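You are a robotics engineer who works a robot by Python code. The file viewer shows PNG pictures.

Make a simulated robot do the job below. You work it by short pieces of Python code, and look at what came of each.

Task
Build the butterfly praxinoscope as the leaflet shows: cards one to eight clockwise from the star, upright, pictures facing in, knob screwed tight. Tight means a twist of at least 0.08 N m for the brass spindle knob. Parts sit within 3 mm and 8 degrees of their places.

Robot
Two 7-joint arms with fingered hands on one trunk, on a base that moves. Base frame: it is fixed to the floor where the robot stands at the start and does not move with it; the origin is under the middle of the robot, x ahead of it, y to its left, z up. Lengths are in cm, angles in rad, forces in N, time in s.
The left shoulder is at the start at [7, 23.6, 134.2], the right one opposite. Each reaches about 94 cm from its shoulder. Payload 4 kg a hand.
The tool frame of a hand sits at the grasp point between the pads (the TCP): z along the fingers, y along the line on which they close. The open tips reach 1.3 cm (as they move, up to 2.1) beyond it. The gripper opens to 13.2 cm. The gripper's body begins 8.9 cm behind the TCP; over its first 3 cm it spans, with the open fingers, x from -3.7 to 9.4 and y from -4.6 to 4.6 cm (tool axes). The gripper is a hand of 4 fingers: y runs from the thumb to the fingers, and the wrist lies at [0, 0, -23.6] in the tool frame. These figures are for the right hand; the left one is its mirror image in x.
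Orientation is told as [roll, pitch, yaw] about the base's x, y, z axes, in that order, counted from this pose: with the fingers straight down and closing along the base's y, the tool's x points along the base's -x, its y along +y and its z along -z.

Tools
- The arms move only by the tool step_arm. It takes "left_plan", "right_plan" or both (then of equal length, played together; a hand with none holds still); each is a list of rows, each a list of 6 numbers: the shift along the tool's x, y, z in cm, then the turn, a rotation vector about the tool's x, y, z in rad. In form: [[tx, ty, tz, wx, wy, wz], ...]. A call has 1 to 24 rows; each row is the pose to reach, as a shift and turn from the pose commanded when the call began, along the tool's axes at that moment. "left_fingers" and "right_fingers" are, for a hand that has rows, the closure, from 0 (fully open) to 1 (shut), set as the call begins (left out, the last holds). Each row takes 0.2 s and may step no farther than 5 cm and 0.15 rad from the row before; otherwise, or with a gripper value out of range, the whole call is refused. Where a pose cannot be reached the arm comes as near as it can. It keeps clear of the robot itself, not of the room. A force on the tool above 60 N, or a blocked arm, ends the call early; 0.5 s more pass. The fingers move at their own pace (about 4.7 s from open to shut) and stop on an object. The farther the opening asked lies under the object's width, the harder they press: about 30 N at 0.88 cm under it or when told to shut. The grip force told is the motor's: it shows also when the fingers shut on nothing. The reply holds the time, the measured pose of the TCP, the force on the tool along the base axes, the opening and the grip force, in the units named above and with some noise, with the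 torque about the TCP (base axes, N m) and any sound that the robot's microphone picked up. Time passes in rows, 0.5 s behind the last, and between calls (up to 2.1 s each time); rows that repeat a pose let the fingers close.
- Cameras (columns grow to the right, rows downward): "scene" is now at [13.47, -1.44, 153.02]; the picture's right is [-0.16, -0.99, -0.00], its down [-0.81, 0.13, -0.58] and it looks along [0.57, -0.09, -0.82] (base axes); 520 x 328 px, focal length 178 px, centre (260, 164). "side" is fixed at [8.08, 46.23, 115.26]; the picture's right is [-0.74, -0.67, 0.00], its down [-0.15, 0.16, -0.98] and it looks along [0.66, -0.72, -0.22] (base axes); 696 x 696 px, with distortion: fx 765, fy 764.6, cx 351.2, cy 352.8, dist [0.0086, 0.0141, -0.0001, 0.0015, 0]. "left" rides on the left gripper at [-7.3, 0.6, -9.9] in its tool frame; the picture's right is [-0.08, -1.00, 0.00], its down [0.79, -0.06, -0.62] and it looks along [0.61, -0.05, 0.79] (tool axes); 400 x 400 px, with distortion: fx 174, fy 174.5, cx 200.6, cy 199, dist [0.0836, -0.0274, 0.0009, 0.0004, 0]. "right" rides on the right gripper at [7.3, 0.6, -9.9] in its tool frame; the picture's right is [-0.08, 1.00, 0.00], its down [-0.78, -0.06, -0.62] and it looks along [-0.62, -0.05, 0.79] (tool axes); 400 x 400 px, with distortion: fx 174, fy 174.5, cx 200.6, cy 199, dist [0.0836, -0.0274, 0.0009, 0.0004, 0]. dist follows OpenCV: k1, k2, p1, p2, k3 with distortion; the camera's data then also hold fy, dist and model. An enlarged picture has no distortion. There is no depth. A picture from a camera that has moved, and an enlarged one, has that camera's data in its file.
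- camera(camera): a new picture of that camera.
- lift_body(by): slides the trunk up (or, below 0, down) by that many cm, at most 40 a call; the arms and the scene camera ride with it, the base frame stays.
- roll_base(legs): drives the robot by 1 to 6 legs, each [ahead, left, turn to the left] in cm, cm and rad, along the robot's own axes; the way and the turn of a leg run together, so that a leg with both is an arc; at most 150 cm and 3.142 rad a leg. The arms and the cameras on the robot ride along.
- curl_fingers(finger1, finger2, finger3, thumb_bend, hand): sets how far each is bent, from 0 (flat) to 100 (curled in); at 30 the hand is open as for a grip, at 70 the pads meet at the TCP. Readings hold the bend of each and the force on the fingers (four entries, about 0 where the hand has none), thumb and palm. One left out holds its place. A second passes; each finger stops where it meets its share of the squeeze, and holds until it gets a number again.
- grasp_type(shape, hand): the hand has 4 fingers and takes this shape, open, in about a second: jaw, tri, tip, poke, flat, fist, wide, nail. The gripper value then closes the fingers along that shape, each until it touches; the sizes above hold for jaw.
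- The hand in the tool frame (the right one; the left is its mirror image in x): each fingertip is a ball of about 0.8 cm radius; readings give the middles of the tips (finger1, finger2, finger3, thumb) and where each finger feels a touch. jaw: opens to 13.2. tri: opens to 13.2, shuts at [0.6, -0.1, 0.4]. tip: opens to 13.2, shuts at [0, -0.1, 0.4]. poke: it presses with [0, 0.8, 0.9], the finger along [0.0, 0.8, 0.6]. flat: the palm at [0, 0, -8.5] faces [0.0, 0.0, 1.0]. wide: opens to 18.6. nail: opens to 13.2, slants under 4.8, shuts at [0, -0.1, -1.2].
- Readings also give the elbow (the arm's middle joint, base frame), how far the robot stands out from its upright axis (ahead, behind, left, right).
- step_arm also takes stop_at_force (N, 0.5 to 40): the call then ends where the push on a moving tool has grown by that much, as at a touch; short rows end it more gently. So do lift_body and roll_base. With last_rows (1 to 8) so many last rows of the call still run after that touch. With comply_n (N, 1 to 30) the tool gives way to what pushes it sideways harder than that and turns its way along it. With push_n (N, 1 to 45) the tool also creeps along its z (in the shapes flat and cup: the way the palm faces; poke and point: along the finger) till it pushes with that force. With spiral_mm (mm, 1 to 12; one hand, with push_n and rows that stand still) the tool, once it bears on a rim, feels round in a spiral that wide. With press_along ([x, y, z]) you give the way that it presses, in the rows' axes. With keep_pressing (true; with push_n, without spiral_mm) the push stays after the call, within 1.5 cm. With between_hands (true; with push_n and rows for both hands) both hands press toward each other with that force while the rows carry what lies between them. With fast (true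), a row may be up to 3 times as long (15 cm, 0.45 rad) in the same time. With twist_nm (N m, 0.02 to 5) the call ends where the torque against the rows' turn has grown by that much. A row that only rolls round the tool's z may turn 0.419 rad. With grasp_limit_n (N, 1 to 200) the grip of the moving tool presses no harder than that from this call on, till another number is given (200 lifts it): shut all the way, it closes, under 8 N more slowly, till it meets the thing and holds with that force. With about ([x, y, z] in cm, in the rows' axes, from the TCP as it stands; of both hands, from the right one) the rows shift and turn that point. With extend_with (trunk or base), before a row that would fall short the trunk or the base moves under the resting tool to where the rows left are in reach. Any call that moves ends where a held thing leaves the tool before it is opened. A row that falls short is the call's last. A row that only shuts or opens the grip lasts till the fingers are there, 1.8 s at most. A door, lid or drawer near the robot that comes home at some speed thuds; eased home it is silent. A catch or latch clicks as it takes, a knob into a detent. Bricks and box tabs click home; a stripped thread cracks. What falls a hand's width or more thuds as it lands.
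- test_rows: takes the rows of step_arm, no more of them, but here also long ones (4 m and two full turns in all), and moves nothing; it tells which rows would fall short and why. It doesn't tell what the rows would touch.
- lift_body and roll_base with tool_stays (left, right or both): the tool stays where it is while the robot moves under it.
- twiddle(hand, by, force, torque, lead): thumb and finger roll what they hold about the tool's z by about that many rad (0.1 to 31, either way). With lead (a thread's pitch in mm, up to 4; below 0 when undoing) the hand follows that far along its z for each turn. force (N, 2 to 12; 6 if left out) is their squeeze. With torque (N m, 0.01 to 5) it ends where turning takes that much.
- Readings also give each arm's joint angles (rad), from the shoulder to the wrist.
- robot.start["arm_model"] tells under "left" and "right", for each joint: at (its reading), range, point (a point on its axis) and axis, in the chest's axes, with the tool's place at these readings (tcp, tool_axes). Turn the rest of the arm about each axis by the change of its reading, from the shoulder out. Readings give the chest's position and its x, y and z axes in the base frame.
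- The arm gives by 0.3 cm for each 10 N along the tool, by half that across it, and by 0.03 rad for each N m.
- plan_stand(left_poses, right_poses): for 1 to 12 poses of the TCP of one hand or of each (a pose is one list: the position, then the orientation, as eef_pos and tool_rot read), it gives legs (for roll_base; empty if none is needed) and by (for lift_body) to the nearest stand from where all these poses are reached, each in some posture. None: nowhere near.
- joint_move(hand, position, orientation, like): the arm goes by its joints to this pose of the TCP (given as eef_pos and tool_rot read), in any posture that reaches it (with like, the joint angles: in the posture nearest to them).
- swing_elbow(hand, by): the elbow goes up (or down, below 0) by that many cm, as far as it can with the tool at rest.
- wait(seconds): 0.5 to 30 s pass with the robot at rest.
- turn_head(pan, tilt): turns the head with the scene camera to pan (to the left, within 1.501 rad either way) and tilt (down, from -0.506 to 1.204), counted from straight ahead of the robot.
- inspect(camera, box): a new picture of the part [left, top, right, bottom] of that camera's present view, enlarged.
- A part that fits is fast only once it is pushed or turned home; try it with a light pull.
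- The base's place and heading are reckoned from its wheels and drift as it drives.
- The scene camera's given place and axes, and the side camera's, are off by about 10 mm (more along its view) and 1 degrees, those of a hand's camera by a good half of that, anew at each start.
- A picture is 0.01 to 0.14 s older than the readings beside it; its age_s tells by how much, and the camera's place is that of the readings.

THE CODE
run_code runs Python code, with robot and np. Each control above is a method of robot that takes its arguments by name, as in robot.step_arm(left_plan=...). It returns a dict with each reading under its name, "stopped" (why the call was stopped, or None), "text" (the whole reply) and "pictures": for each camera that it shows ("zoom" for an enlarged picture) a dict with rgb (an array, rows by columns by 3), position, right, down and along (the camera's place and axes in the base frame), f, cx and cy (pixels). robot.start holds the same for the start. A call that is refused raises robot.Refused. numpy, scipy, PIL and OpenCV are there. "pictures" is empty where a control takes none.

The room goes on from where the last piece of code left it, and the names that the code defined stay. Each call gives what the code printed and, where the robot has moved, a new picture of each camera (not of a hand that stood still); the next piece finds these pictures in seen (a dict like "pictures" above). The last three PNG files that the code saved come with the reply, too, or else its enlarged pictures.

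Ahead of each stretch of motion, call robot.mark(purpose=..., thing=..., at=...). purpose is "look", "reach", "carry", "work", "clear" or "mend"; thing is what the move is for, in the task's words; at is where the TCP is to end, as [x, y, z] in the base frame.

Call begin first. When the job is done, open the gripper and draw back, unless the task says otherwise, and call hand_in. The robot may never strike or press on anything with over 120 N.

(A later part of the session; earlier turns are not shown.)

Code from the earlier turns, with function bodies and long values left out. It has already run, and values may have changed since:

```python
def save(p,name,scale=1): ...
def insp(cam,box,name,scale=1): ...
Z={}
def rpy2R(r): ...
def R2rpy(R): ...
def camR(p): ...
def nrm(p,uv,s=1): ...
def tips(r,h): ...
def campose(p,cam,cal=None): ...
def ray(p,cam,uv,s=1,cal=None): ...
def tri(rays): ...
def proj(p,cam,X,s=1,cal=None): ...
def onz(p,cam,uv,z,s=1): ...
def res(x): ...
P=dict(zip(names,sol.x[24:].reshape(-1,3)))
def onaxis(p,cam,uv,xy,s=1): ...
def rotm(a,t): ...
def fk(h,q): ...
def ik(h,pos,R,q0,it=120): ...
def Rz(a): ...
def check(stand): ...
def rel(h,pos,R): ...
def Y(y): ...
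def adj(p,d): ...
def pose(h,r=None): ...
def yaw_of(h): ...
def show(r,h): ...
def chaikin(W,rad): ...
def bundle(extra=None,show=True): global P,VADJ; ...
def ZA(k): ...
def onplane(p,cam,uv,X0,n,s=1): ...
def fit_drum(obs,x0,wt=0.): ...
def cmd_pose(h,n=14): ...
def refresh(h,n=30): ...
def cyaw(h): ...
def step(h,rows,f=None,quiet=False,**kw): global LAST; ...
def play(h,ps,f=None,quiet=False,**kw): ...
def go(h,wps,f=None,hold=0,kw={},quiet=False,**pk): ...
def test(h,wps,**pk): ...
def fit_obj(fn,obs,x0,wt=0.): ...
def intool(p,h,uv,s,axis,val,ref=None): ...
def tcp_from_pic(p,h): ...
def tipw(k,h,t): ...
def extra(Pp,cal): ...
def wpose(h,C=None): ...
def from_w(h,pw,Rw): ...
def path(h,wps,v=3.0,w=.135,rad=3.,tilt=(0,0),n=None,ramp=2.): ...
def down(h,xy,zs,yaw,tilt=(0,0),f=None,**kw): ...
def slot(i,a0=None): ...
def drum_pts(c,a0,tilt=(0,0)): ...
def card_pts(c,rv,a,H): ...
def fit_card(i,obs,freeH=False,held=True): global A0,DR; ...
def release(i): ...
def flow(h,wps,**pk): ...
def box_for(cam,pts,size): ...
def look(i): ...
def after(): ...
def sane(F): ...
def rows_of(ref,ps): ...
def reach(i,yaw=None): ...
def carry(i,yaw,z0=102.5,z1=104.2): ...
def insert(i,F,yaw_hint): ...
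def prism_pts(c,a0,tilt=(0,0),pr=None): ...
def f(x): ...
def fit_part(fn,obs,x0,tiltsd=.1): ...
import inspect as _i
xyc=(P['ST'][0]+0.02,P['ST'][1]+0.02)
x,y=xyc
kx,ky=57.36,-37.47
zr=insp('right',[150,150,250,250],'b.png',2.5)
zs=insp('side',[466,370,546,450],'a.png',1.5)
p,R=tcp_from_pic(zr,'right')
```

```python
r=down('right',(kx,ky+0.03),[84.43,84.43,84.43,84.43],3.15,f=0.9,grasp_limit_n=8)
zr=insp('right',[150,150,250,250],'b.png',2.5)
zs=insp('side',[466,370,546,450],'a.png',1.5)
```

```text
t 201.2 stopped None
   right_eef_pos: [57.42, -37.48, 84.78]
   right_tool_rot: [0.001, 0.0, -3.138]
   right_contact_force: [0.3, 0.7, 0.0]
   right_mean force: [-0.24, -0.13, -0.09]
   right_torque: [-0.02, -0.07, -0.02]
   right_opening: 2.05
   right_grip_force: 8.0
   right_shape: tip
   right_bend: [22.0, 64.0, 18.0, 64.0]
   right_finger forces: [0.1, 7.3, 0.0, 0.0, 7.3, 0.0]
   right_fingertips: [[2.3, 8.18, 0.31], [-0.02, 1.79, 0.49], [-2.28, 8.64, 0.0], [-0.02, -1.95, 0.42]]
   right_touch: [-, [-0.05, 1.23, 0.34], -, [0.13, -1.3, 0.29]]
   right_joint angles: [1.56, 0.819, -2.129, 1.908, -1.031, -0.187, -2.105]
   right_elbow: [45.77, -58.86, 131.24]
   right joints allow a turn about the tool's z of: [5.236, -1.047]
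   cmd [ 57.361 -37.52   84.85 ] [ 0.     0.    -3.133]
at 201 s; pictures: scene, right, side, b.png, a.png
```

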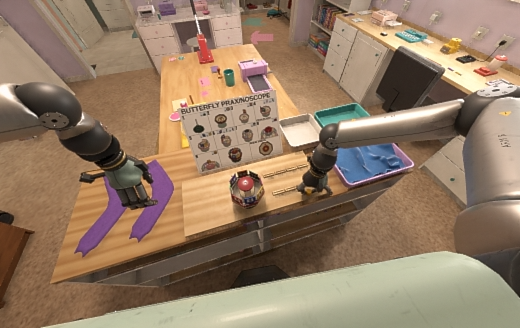

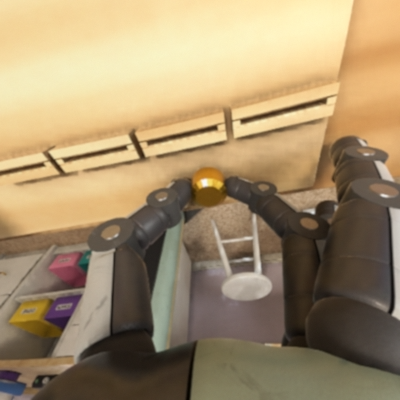

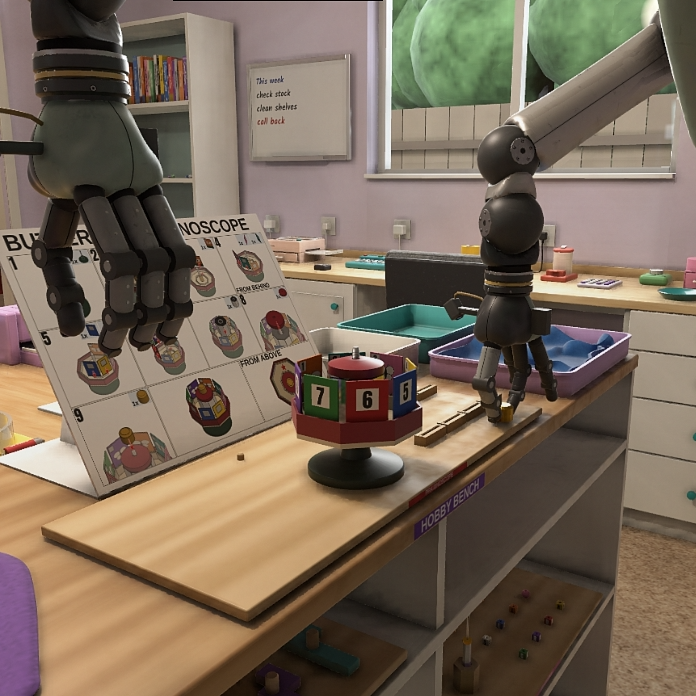

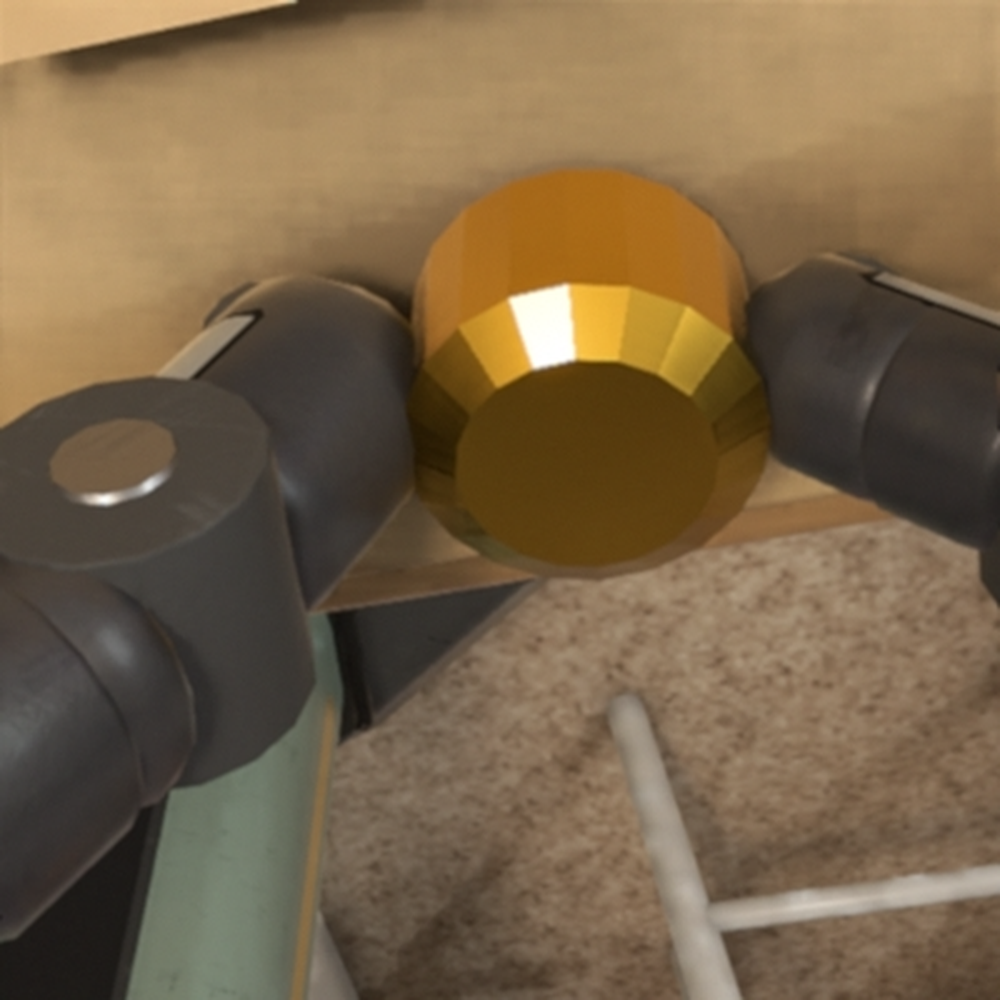

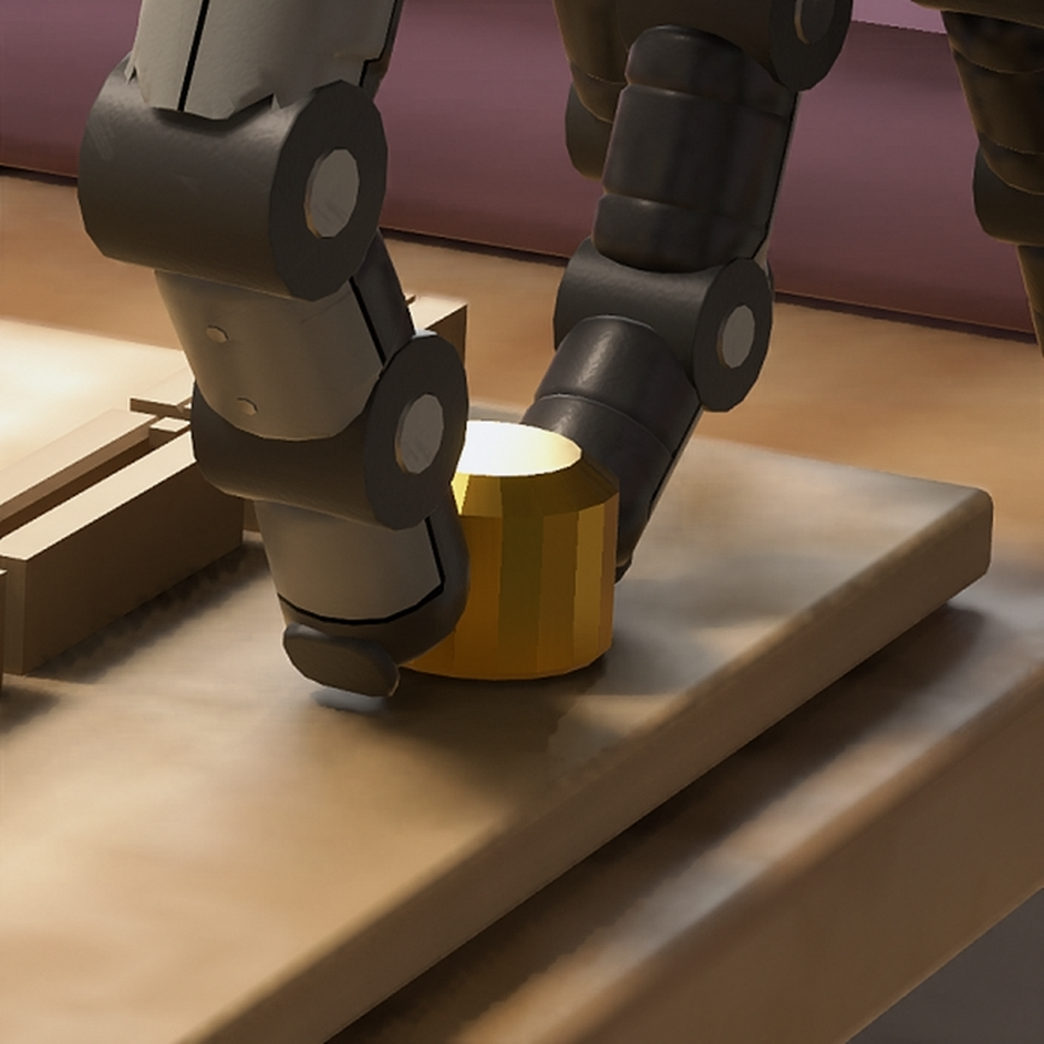

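```python
sx,sy=P['ST'][:2]
robot.mark(purpose='carry',thing='brass spindle knob',at=[sx,sy,98.2])
r=flow('right',[[kx,ky+0.03,88,3.15],[58,-32,99,2.9],[59.5,-17,101,2.5],[sx,sy,100.5,2.4],[sx,sy,98.85,2.4]],v=3.0)
zr=insp('right',[150,150,250,250],'b.png',2.5)
zs=insp('side',[323,302,389,368],'a.png',1.5)
Z['kr']=zr;Z['ks']=zs
print(proj(zs,'side',P['ST'],1.5),proj(zr,'right',P['ST'],2.5))
```

```text
t 204.8 stopped None
   right_eef_pos: [60.07, -12.11, 99.26]
   right_tool_rot: [-0.001, -0.005, 2.394]
   right_contact_force: [-0.9, -0.6, -1.1]
   right_torque: [0.0, 0.0, 0.01]
   right_opening: 2.05
   right_grip_force: 7.9
   right_shape: tip
   right_bend: [26.0, 64.0, 26.0, 64.0]
   right_finger forces: [0.1, 7.3, 0.0, 0.0, 7.3, 0.0]
   right_fingertips: [[2.34, 7.7, 0.34], [-0.02, 1.79, 0.49], [-2.27, 7.83, 0.41], [-0.02, -1.95, 0.42]]
   right_touch: [-, [-0.07, 1.31, 0.42], -, [0.05, -1.31, 0.26]]
   right_joint angles: [1.826, 0.173, -1.958, 1.782, -1.18, 0.175, -0.803]
   right_elbow: [53.7, -38.51, 140.61]
   right joints allow a turn about the tool's z of: [3.84, -2.443]
   cmd [ 59.871 -12.072  99.27 ] [0.  0.  2.4]
[518.028 718.1  ] [588.357 257.579]
at 205 s; pictures: scene, right, side, b.png, a.png
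```

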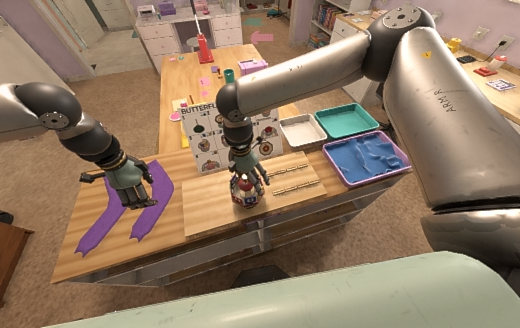

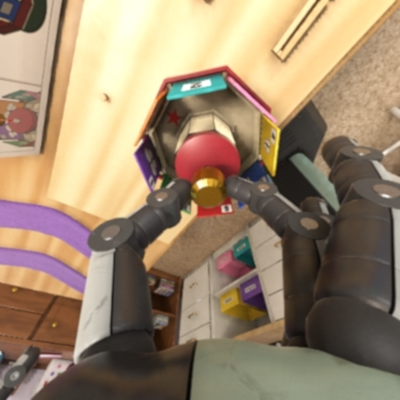

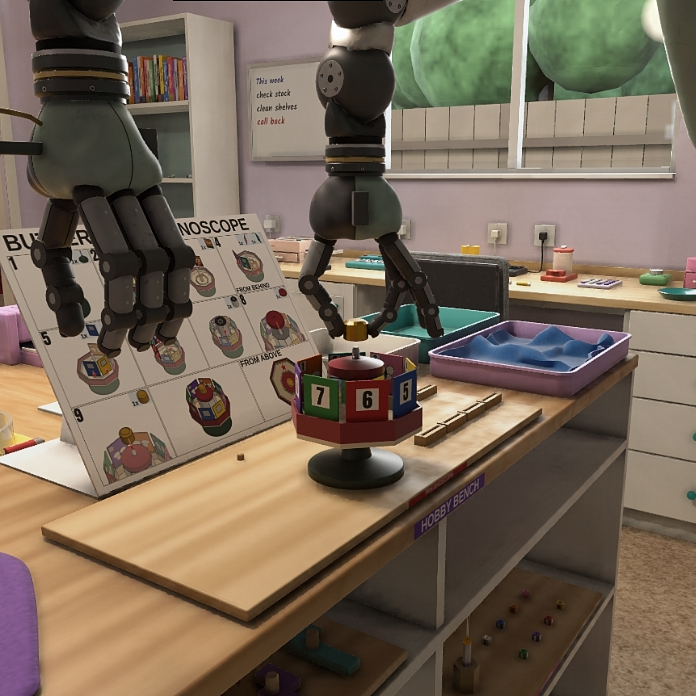

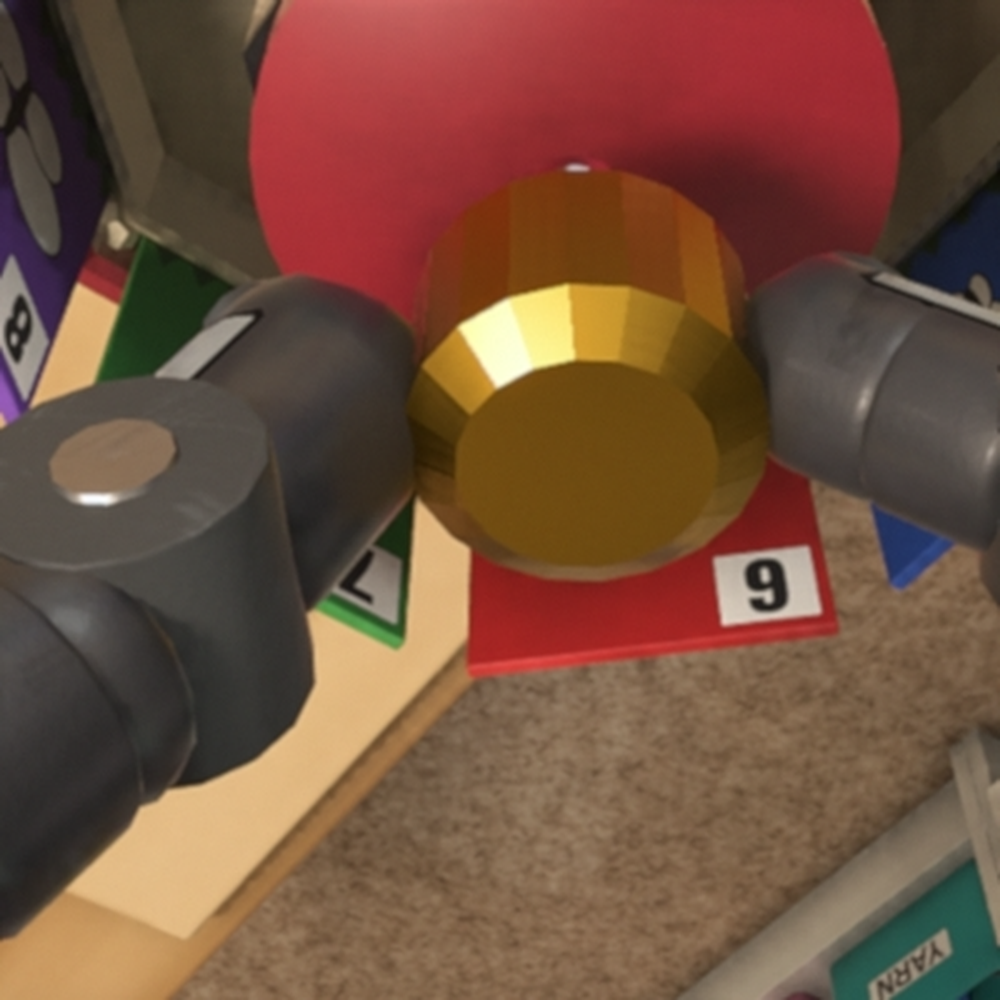

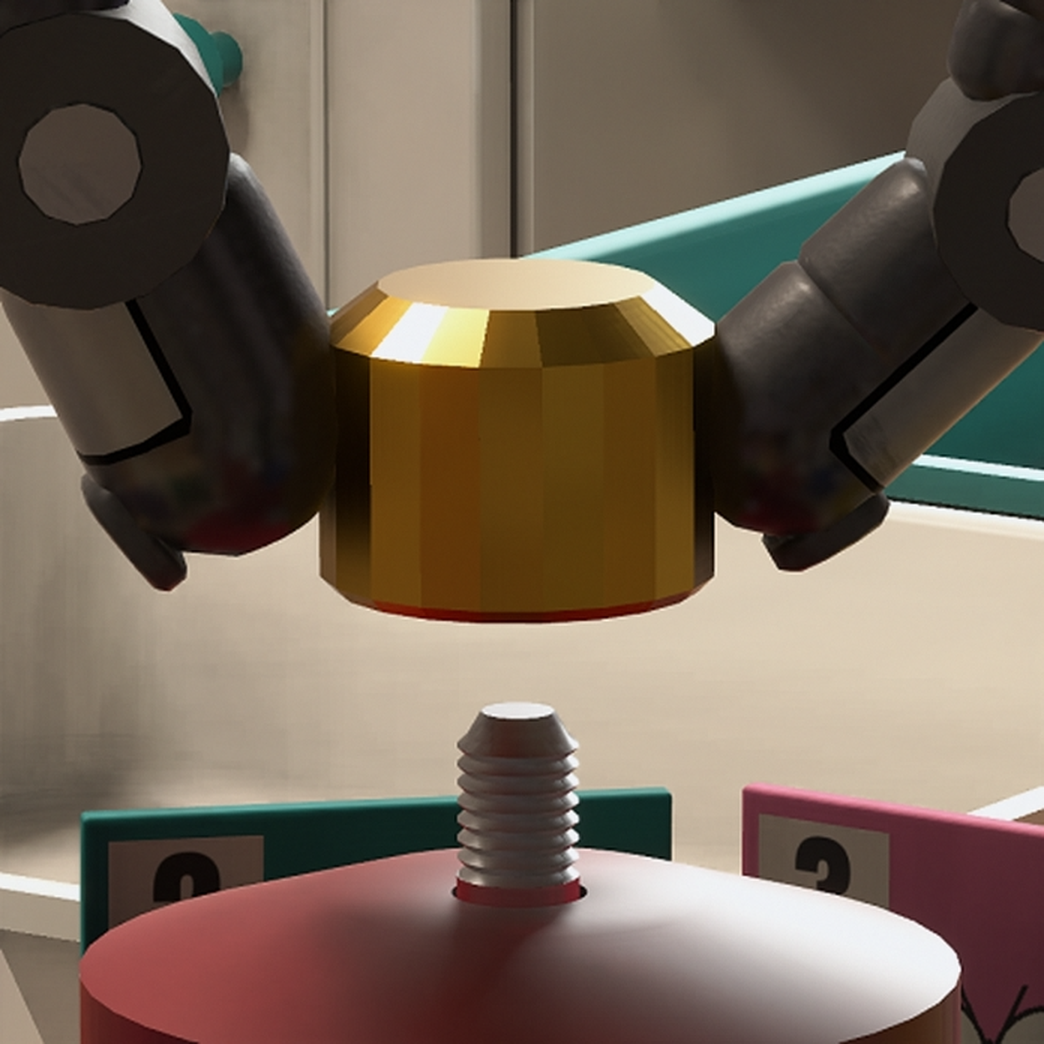

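```python
print('z knob top',onaxis(zs,'side',(515,284),P['ST'][:2],1.5),'bottom',onaxis(zs,'side',(517,584),P['ST'][:2],1.5),'spindle top',onaxis(zs,'side',(518,710),P['ST'][:2],1.5),'cap hole',onaxis(zs,'side',(520,891),P['ST'][:2],1.5),'cap rim',onaxis(zs,'side',(520,967),P['ST'][:2],1.5))
zr2=insp('right',[150,110,260,220],'b.png',2.5)
zk=onaxis(zs,'side',(515,284),P['ST'][:2],1.5)[1]
print('knob',onz(zr,'right',(588,464),zk,2.5))
zh=onaxis(zs,'side',(520,891),P['ST'][:2],1.5)[1]
e=onz(zr,'right',(580,157),zh,2.5); print('hole edge',e, e-0.44*np.array([0.737,-0.675,0]))
print(tcp_from_pic(zr,'right')[0],tcp_from_pic(zr2,'right')[0])
```

```text
z knob top (-0.018727742228692862, 99.67889325803046) bottom (-0.00642443118968467, 97.68854216108417) spindle top (-0.00016800313587064287, 96.84568506943396) cap hole (0.012571088225300099, 95.62767659751437) cap rim (0.012427619313302534, 95.11368612142735)
knob [ 60.044 -12.01   99.679]
hole edge [ 60.168 -12.208  95.628] [ 59.843 -11.911  95.628]
[ 60.087 -12.032  99.178] [ 60.087 -12.032  99.178]
at 205 s; pictures: b.png
```

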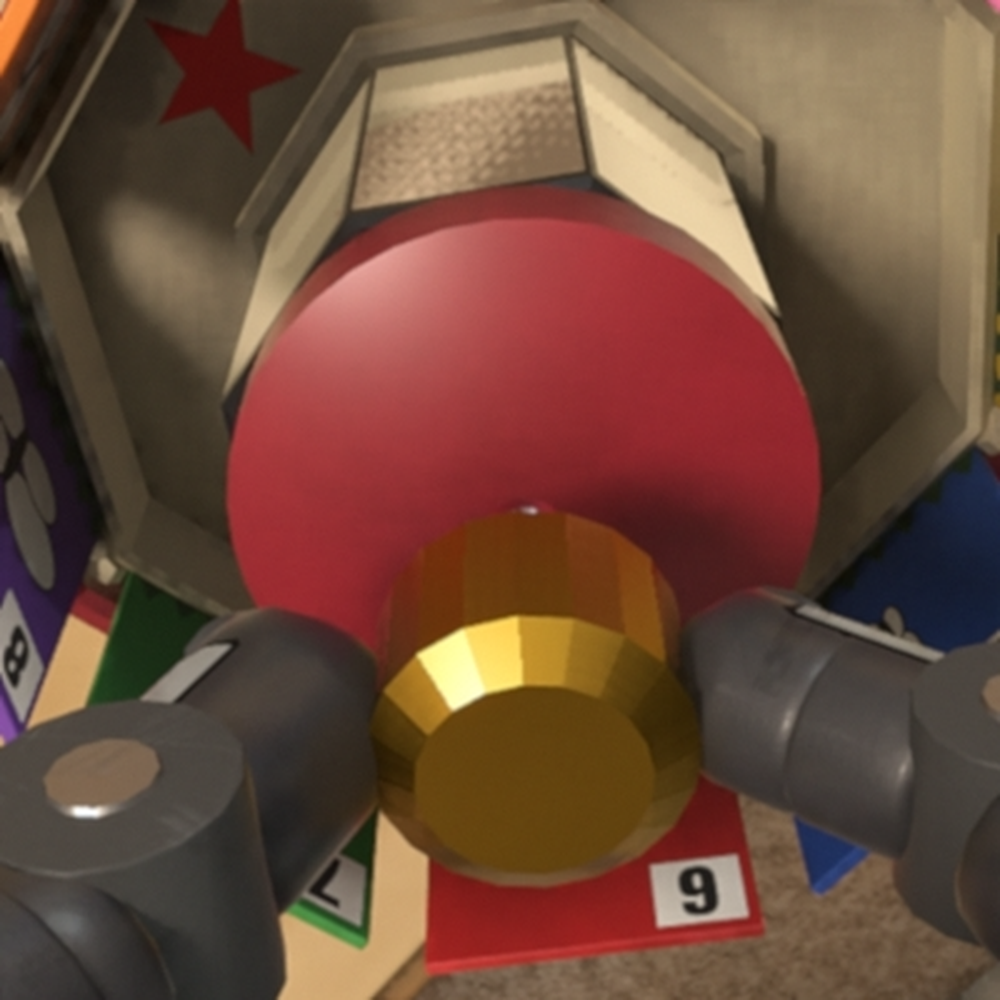

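```python
import cv2
from PIL import Image, ImageDraw
from scipy.optimize import least_squares
from scipy.ndimage import map_coordinates, gaussian_filter
def circ_fit(pic,cam,c0,r0,z,angs,win=0.15,it=3,fixr=False):
    im=gaussian_filter(pic['rgb'].astype(float),(0.7,0.7,0)); c=np.array(c0,float); r=r0
    for _ in range(it):
        pts=[]
        for a in angs:
            d=np.array([np.cos(a),np.sin(a)]); rs=np.linspace(r-win,r+win,41)
            uv=np.array([proj(pic,cam,np.r_[c+d*q,z],1) for q in rs])
            v=np.stack([map_coordinates(im[...,k],[uv[:,1]-0.5,uv[:,0]-0.5],order=1) for k in range(3)],1)
            g=np.linalg.norm(np.gradient(v,axis=0),axis=1); w=np.clip(g-0.6*g.max(),0,None)
            pts.append(c+d*(rs*w).sum()/w.sum())
        pts=np.array(pts)
        s=least_squares(lambda p:np.linalg.norm(pts-p[:2],axis=1)-(r0 if fixr else p[2]),[*c,r],loss='soft_l1',f_scale=0.02)
        c=s.x[:2]; r=r0 if fixr else s.x[2]
    return c,r,np.std(s.fun),pts
ac=np.arctan2(-0.675,0.737)
out=[]
for nm,c0,r0,z,angs,win in [('cap',[59.9,-11.95],2.88,95.11,ac+np.linspace(-1.8,1.8,37),0.16),('knobtop',[60.04,-12.01],0.9,99.68,ac+np.linspace(-3.1,3.1,37),0.12),('knobring',[60.04,-12.01],1.28,99.33,ac+np.linspace(-1.1,1.1,21),0.12),('knobbot',[60.04,-12.01],1.28,97.8,ac+np.linspace(-1.1,1.1,21),0.2)]:
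    c,rr,sd,pts=circ_fit(zr2,'right',c0,r0,z,angs,win); print(nm,c,rr,sd); out.append((pts,z))
im=Image.fromarray(zr2['rgb']).resize((1000,1000),Image.LANCZOS); d=ImageDraw.Draw(im)
for pts,z in out:
    for q in pts:
        u,v=proj(zr2,'right',np.r_[q,z],2.5); d.ellipse([u-2,v-2,u+2,v+2],fill=(0,255,255))
im.save('b.png')
```

```text
cap [ 59.886 -11.866] 2.9313192085980244 0.054950008688559045
knobtop [ 59.98  -11.936] 0.9446904369449067 0.03810751470807746
knobring [ 59.965 -11.943] 1.3400768111138754 0.021670608287596687
knobbot [ 60.051 -12.025] 1.259695087210905 0.016266241295353683
at 205 s; pictures: b.png
```

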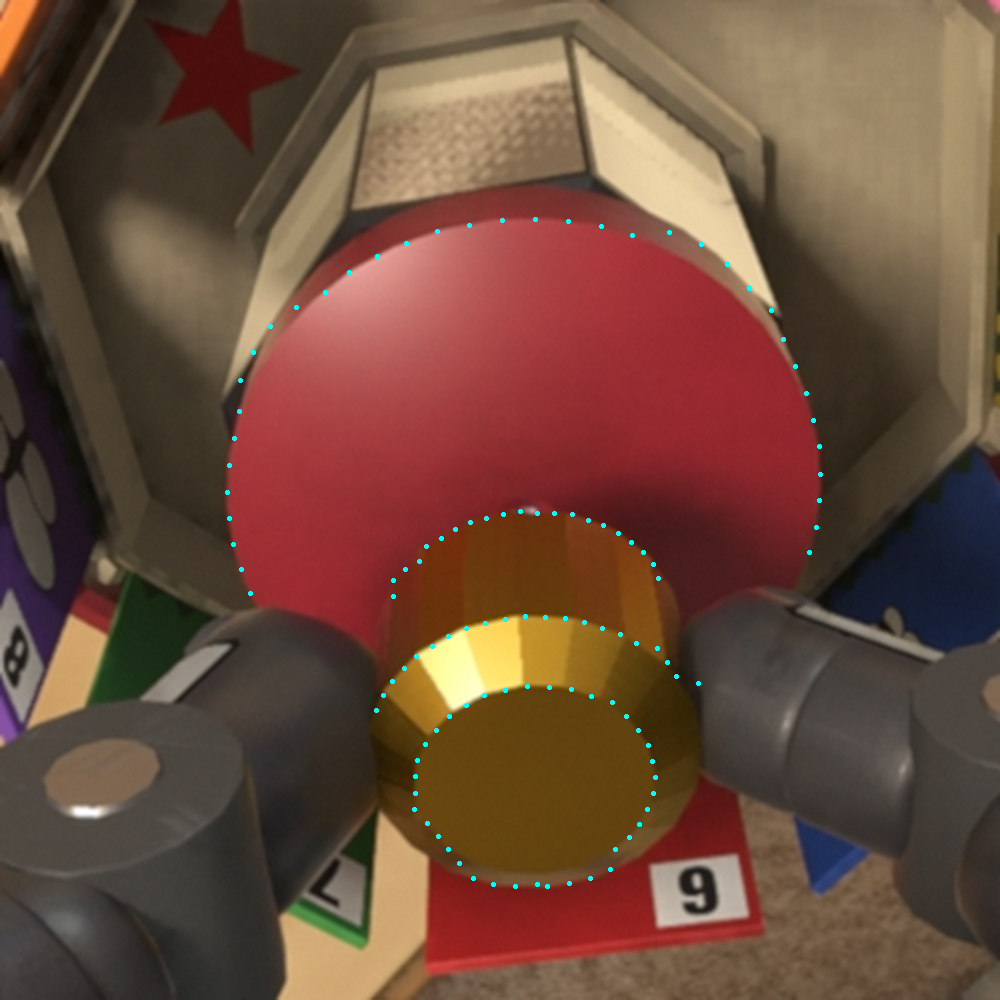

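```python
kxy=np.array([sx-0.135,sy+0.10])
r=down('right',kxy,[98.45,98.15],2.4)
zr2=insp('right',[150,115,260,225],'b.png',2.5)
zs=insp('side',[323,310,389,376],'a.png',1.5)
print(tcp_from_pic(zr2,'right')[0])
out=[]
for nm,c0,r0,z,angs,win in [('cap',[59.9,-11.95],2.9,95.11,ac+np.r_[np.linspace(-1.7,-1.1,8),np.linspace(-0.4,0.3,10),np.linspace(1.1,1.7,8)],0.2),('knobtop',[59.92,-11.95],0.9,98.98,ac+np.linspace(-2.2,2.2,37),0.14),('knobring',[59.92,-11.95],1.29,98.63,ac+np.linspace(-1.0,1.0,21),0.14),('knobbot',[59.92,-11.95],1.29,97.1,ac+np.linspace(-0.9,0.9,21),0.2)]:
    c,rr,sd,pts=circ_fit(zr2,'right',c0,r0,z,angs,win,fixr=True); print(nm,c,rr,sd); out.append((pts,z))
im=Image.fromarray(zr2['rgb']).resize((1000,1000),Image.LANCZOS); d=ImageDraw.Draw(im)
for pts,z in out:
    for q in pts:
        u,v=proj(zr2,'right',np.r_[q,z],2.5); d.ellipse([u-2,v-2,u+2,v+2],fill=(0,255,255))
im.save('b.png')
```

```text
t 206.1 stopped None
   right_eef_pos: [59.85, -11.95, 98.68]
   right_tool_rot: [-0.001, -0.005, 2.394]
   right_contact_force: [-0.2, -0.9, -0.2]
   right_torque: [0.03, 0.02, 0.02]
   right_opening: 2.05
   right_grip_force: 8.0
   right_shape: tip
   right_bend: [26.0, 64.0, 26.0, 64.0]
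   right_finger forces: [0.0, 7.2, 0.0, 0.1, 7.4, 0.0]
   right_fingertips: [[2.34, 7.7, 0.34], [-0.02, 1.79, 0.49], [-2.27, 7.83, 0.41], [-0.02, -1.95, 0.42]]
   right_touch: [-, [-0.14, 1.3, 0.42], -, [0.1, -1.32, 0.38]]
   right_joint angles: [1.815, 0.171, -1.963, 1.782, -1.175, 0.162, -0.799]
   right_elbow: [53.99, -38.19, 139.97]
   right joints allow a turn about the tool's z of: [3.84, -2.443]
   cmd [ 59.736 -11.972  98.57 ] [0.  0.  2.4]
[ 59.825 -12.036  98.437]
cap [ 59.828 -11.994] 2.9 0.00618499265913059
knobtop [ 59.78  -12.001] 0.9 0.013969063919217248
knobring [ 59.769 -11.992] 1.29 0.021568214436507242
knobbot [ 59.78  -12.022] 1.29 0.00485324888023065
at 206 s; pictures: scene, right, side, a.png, b.png
```

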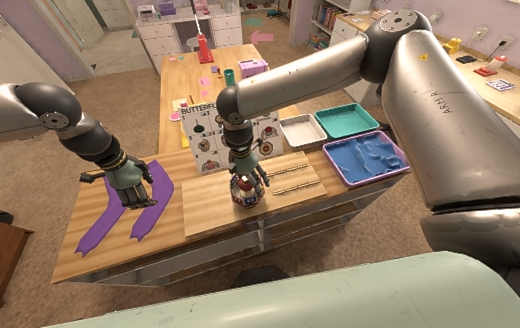

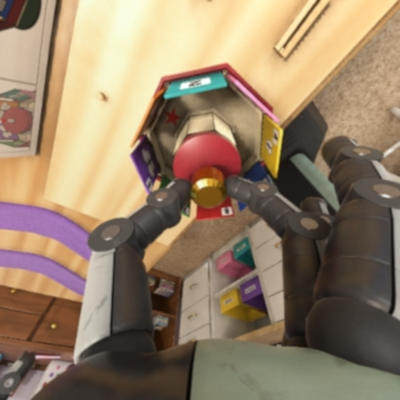

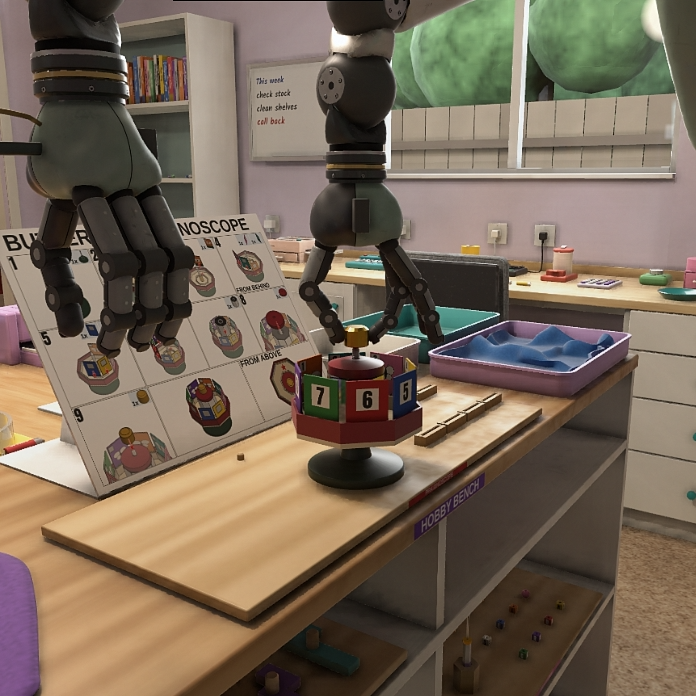

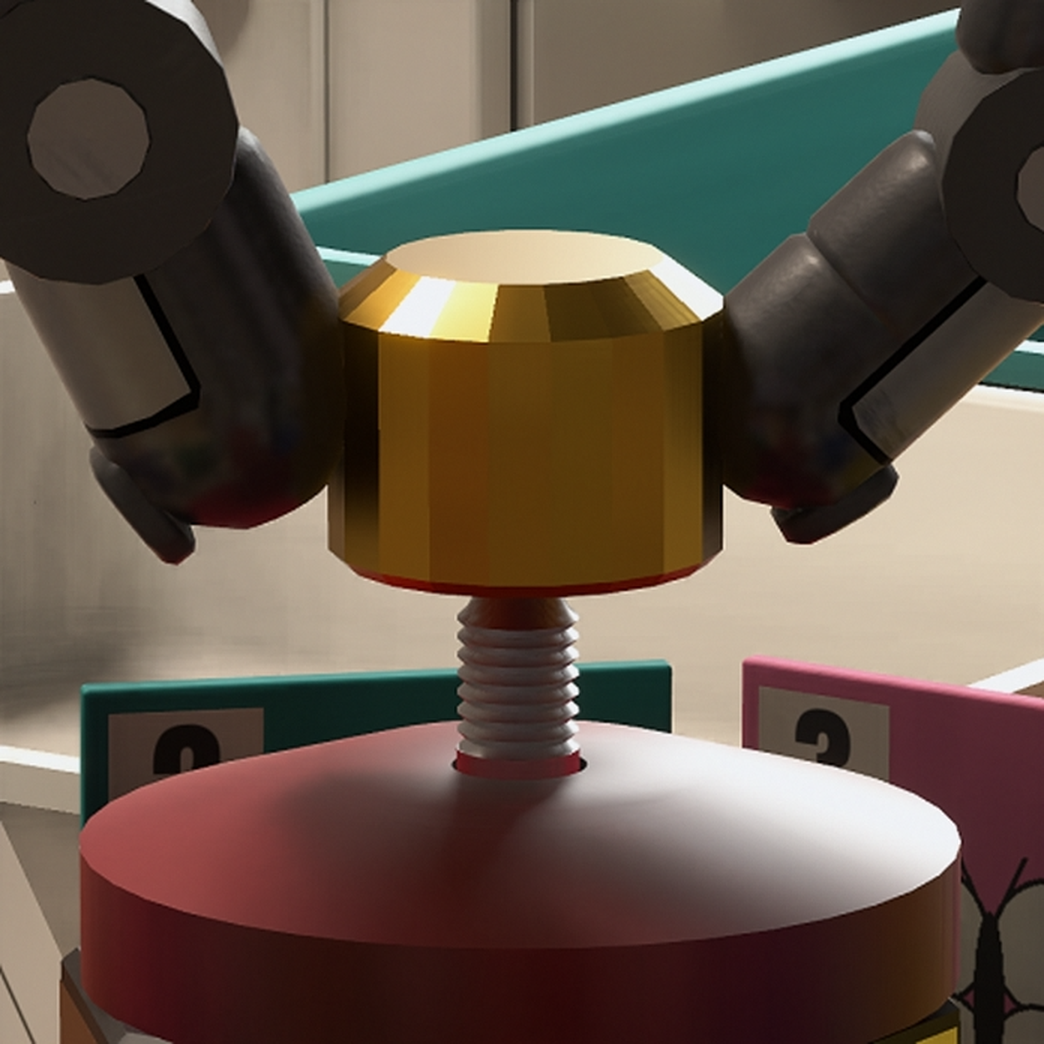

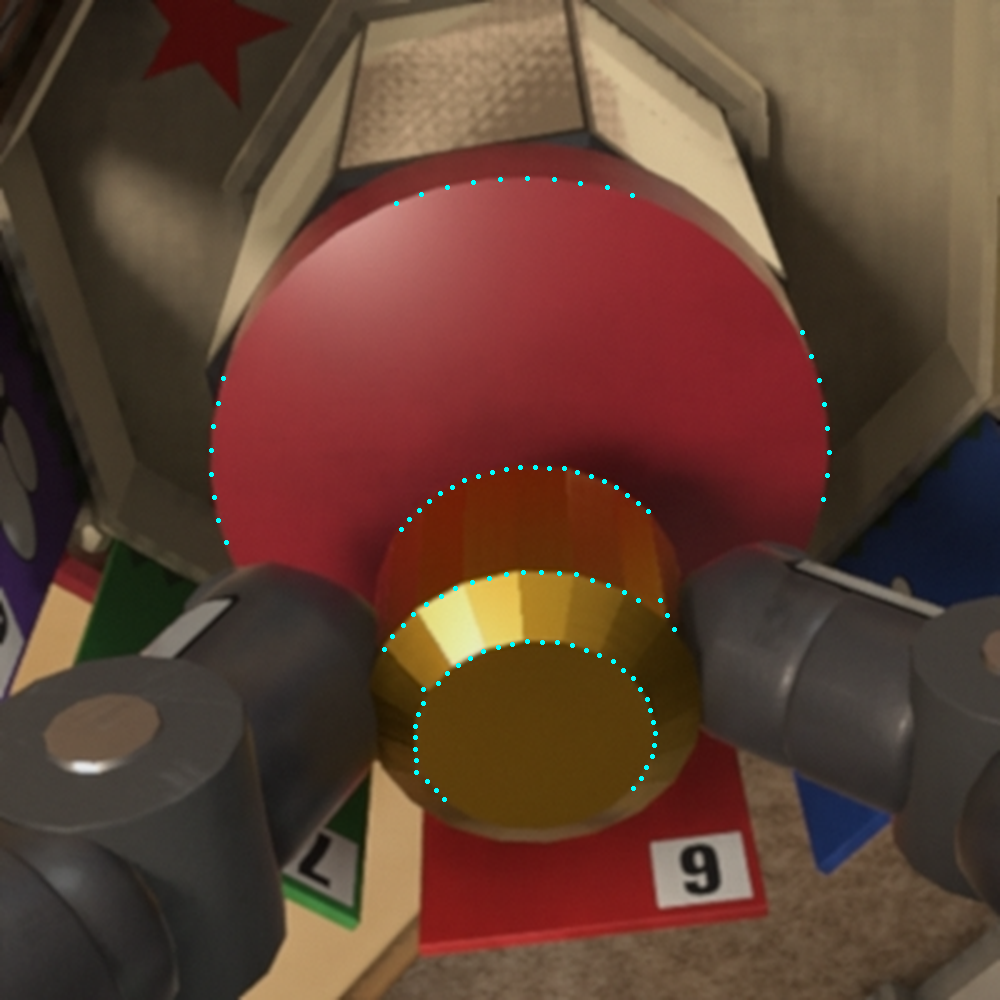

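```python
kxy=kxy+np.array([0.06,0.008])
r=down('right',kxy,[98.07,97.97,97.87,97.77,97.67,97.57,97.47,97.37,97.27],2.4,stop_at_force=2.5)
zr2=insp('right',[150,115,260,225],'b.png',2.5)
zs=insp('side',[323,310,389,376],'a.png',1.5)
```

```text
t 208.8 stopped stopped in row 9 (right hand): the force on the tool changed by as much as was asked; the commanded pose now lies on the row's line, as far along as the tool got
   right_eef_pos: [59.97, -12.01, 97.66]
   right_tool_rot: [-0.001, -0.005, 2.394]
   right_contact_force: [-1.0, 0.3, -2.0]
   right_torque: [-0.02, 0.01, 0.07]
   right_opening: 2.06
   right_grip_force: 7.9
   right_shape: tip
   right_bend: [26.0, 64.0, 26.0, 64.0]
   right_finger forces: [0.0, 7.5, 0.0, 0.0, 6.8, 0.0]
   right_fingertips: [[2.34, 7.7, 0.34], [-0.02, 1.79, 0.49], [-2.27, 7.83, 0.41], [-0.02, -1.95, 0.42]]
   right_touch: [-, [-0.03, 1.26, 0.43], -, [0.11, -1.26, 0.43]]
   right_joint angles: [1.798, 0.166, -1.972, 1.77, -1.166, 0.148, -0.806]
   right_elbow: [54.47, -38.13, 139.73]
   right joints allow a turn about the tool's z of: [3.84, -2.443]
   stopped in row 9 (right hand): the force on the tool changed by as much as was asked; the commanded pose now lies on the row's line, as far along as the tool got
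   cmd [ 59.957 -12.009  97.683] [-0.     0.     2.393]
at 209 s; pictures: scene, right, side, b.png, a.png
```

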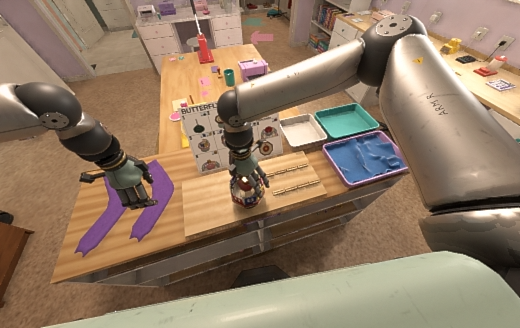

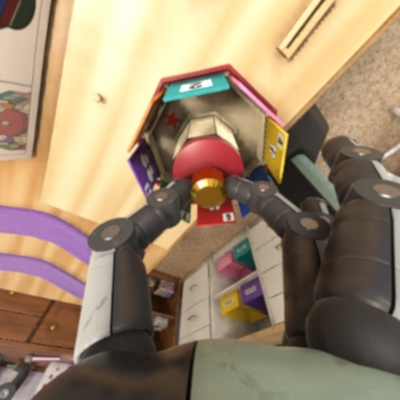

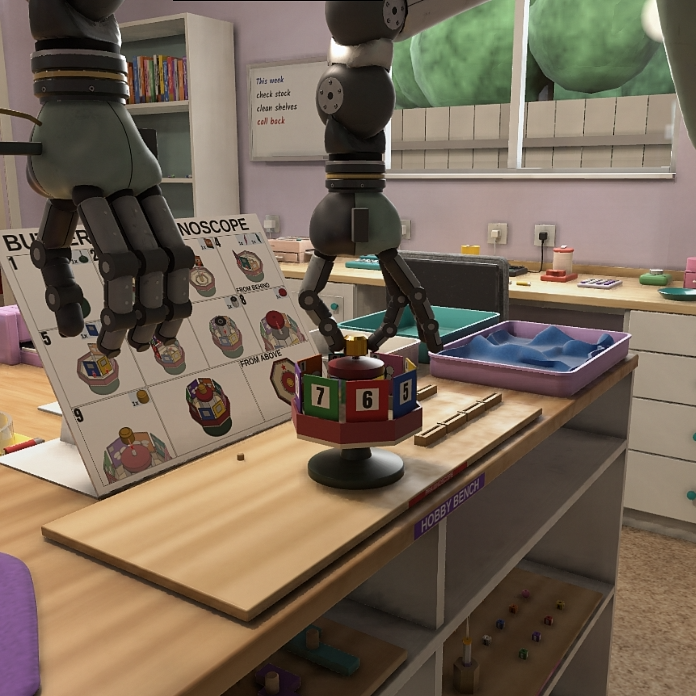

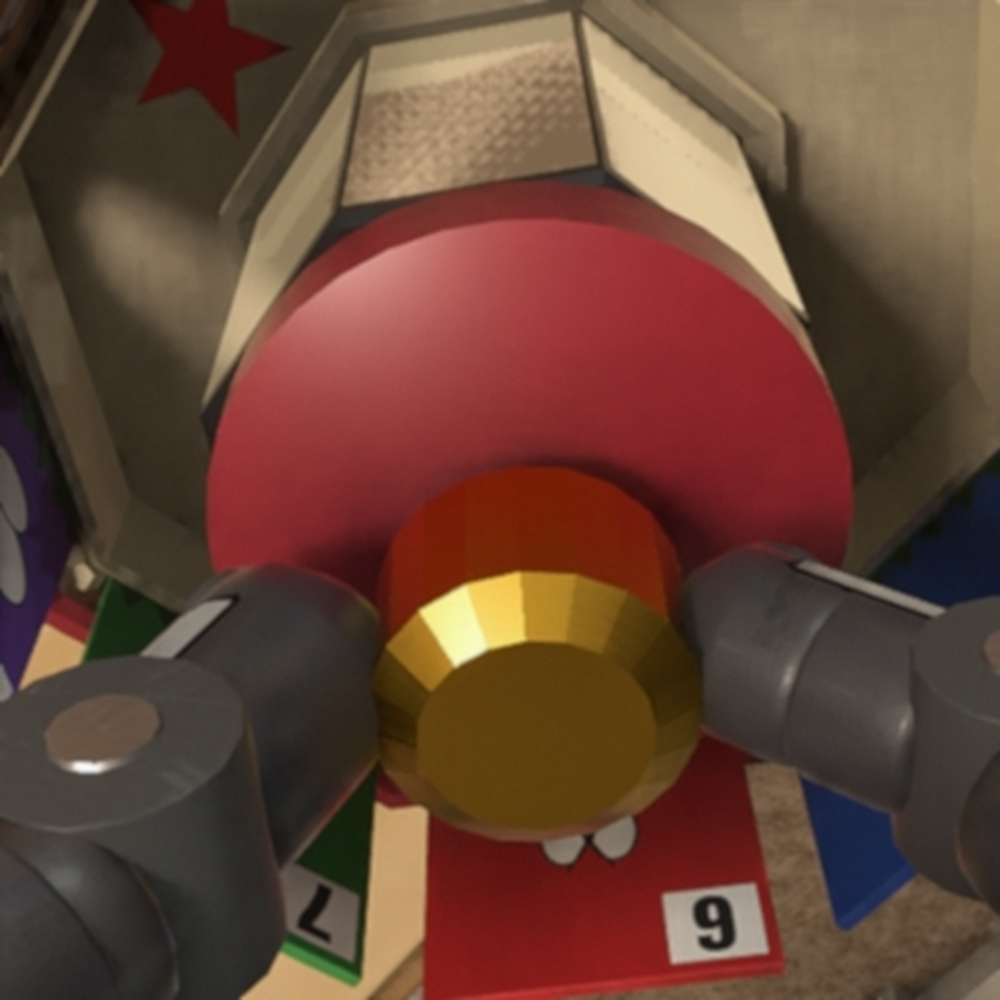

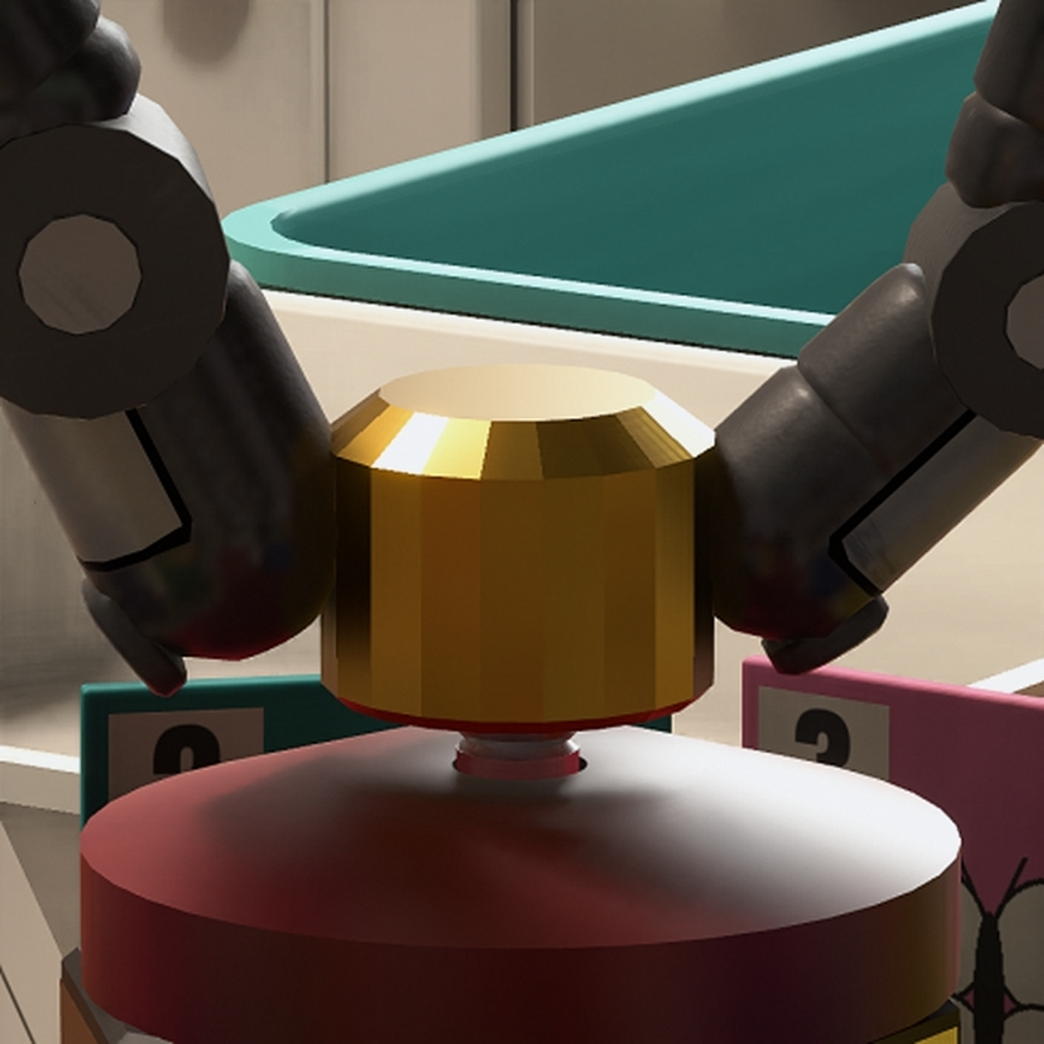

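```python
Z['k0']=zs
Z['all0']=insp('side',[283,345,429,491],'c.png',1.5)
robot.mark(purpose='work',thing='brass spindle knob',at=[sx,sy,97.3])
r=robot.twiddle(hand='right',by=6.3,force=7,torque=0.13,lead=1.25); LAST=r
print(r['text'])
zr2=insp('right',[150,115,260,225],'b.png',2.5)
zs=insp('side',[323,310,389,376],'a.png',1.5)
```

```text
time: 225.8
left_eef_pos: [56.96, 18.02, 104.01]
left_tool_rot: [0.019, 0.0, 1.649]
left_contact_force: [0.2, 0.4, 0.0]
left_mean force: [0.05, -0.21, -0.15]
left_torque: [-0.02, -0.01, 0.04]
left_opening: 6.27
left_grip_force: 0.0
left_shape: wide
left_bend: [52.0, 51.0, 51.0, 51.0]
left_finger forces: [0.1, 0.0, 0.1, 0.0, 0.0, 0.0]
left_fingertips: [[-2.3, 3.78, 0.55], [-0.03, 4.03, 0.37], [2.2, 3.9, 0.58], [0.05, -4.06, 0.43]]
left_joint angles: [2.115, 0.979, -2.171, 2.136, -1.307, 0.19, -0.401]
left_elbow: [39.38, 39.16, 142.33]
right_eef_pos: [59.89, -11.88, 97.53]
right_tool_rot: [-0.003, -0.001, -0.771]
right_contact_force: [0.9, -0.2, -0.1]
right_mean force: [-0.2, -0.21, -0.3]
right_torque: [0.01, 0.01, -0.02]
right_opening: 3.06
right_grip_force: 0.1
right_shape: tip
right_bend: [2.0, 61.0, 3.0, 61.0]
right_finger forces: [0.0, 0.0, 0.0, 0.0, 0.0, 0.0]
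right_fingertips: [[2.28, 10.08, -1.03], [-0.01, 2.29, 0.5], [-2.31, 9.94, -0.97], [-0.01, -2.54, 0.43]]
right_joint angles: [1.573, 0.211, -1.686, 1.717, -1.457, -0.017, 2.274]
right_elbow: [54.62, -39.24, 132.57]
trunk travel left (down, up): [-80.8, 13.2]
robot x, y, heading: [13.13, -11.72, -0.002]
stands out: [56.8, 28.8, 59.1, 33.5]
chest position: [13.62, -11.58, 132.72]
chest axes: [[1.0, -0.0013, -0.0036], [0.0013, 1.0, -0.0012], [0.0036, 0.0012, 1.0]]
head pan, tilt: [-0.157, 0.955]
fingers rolled: 6.301
strokes: 3
at 226 s; pictures: scene, right, side, c.png, b.png, a.png
```

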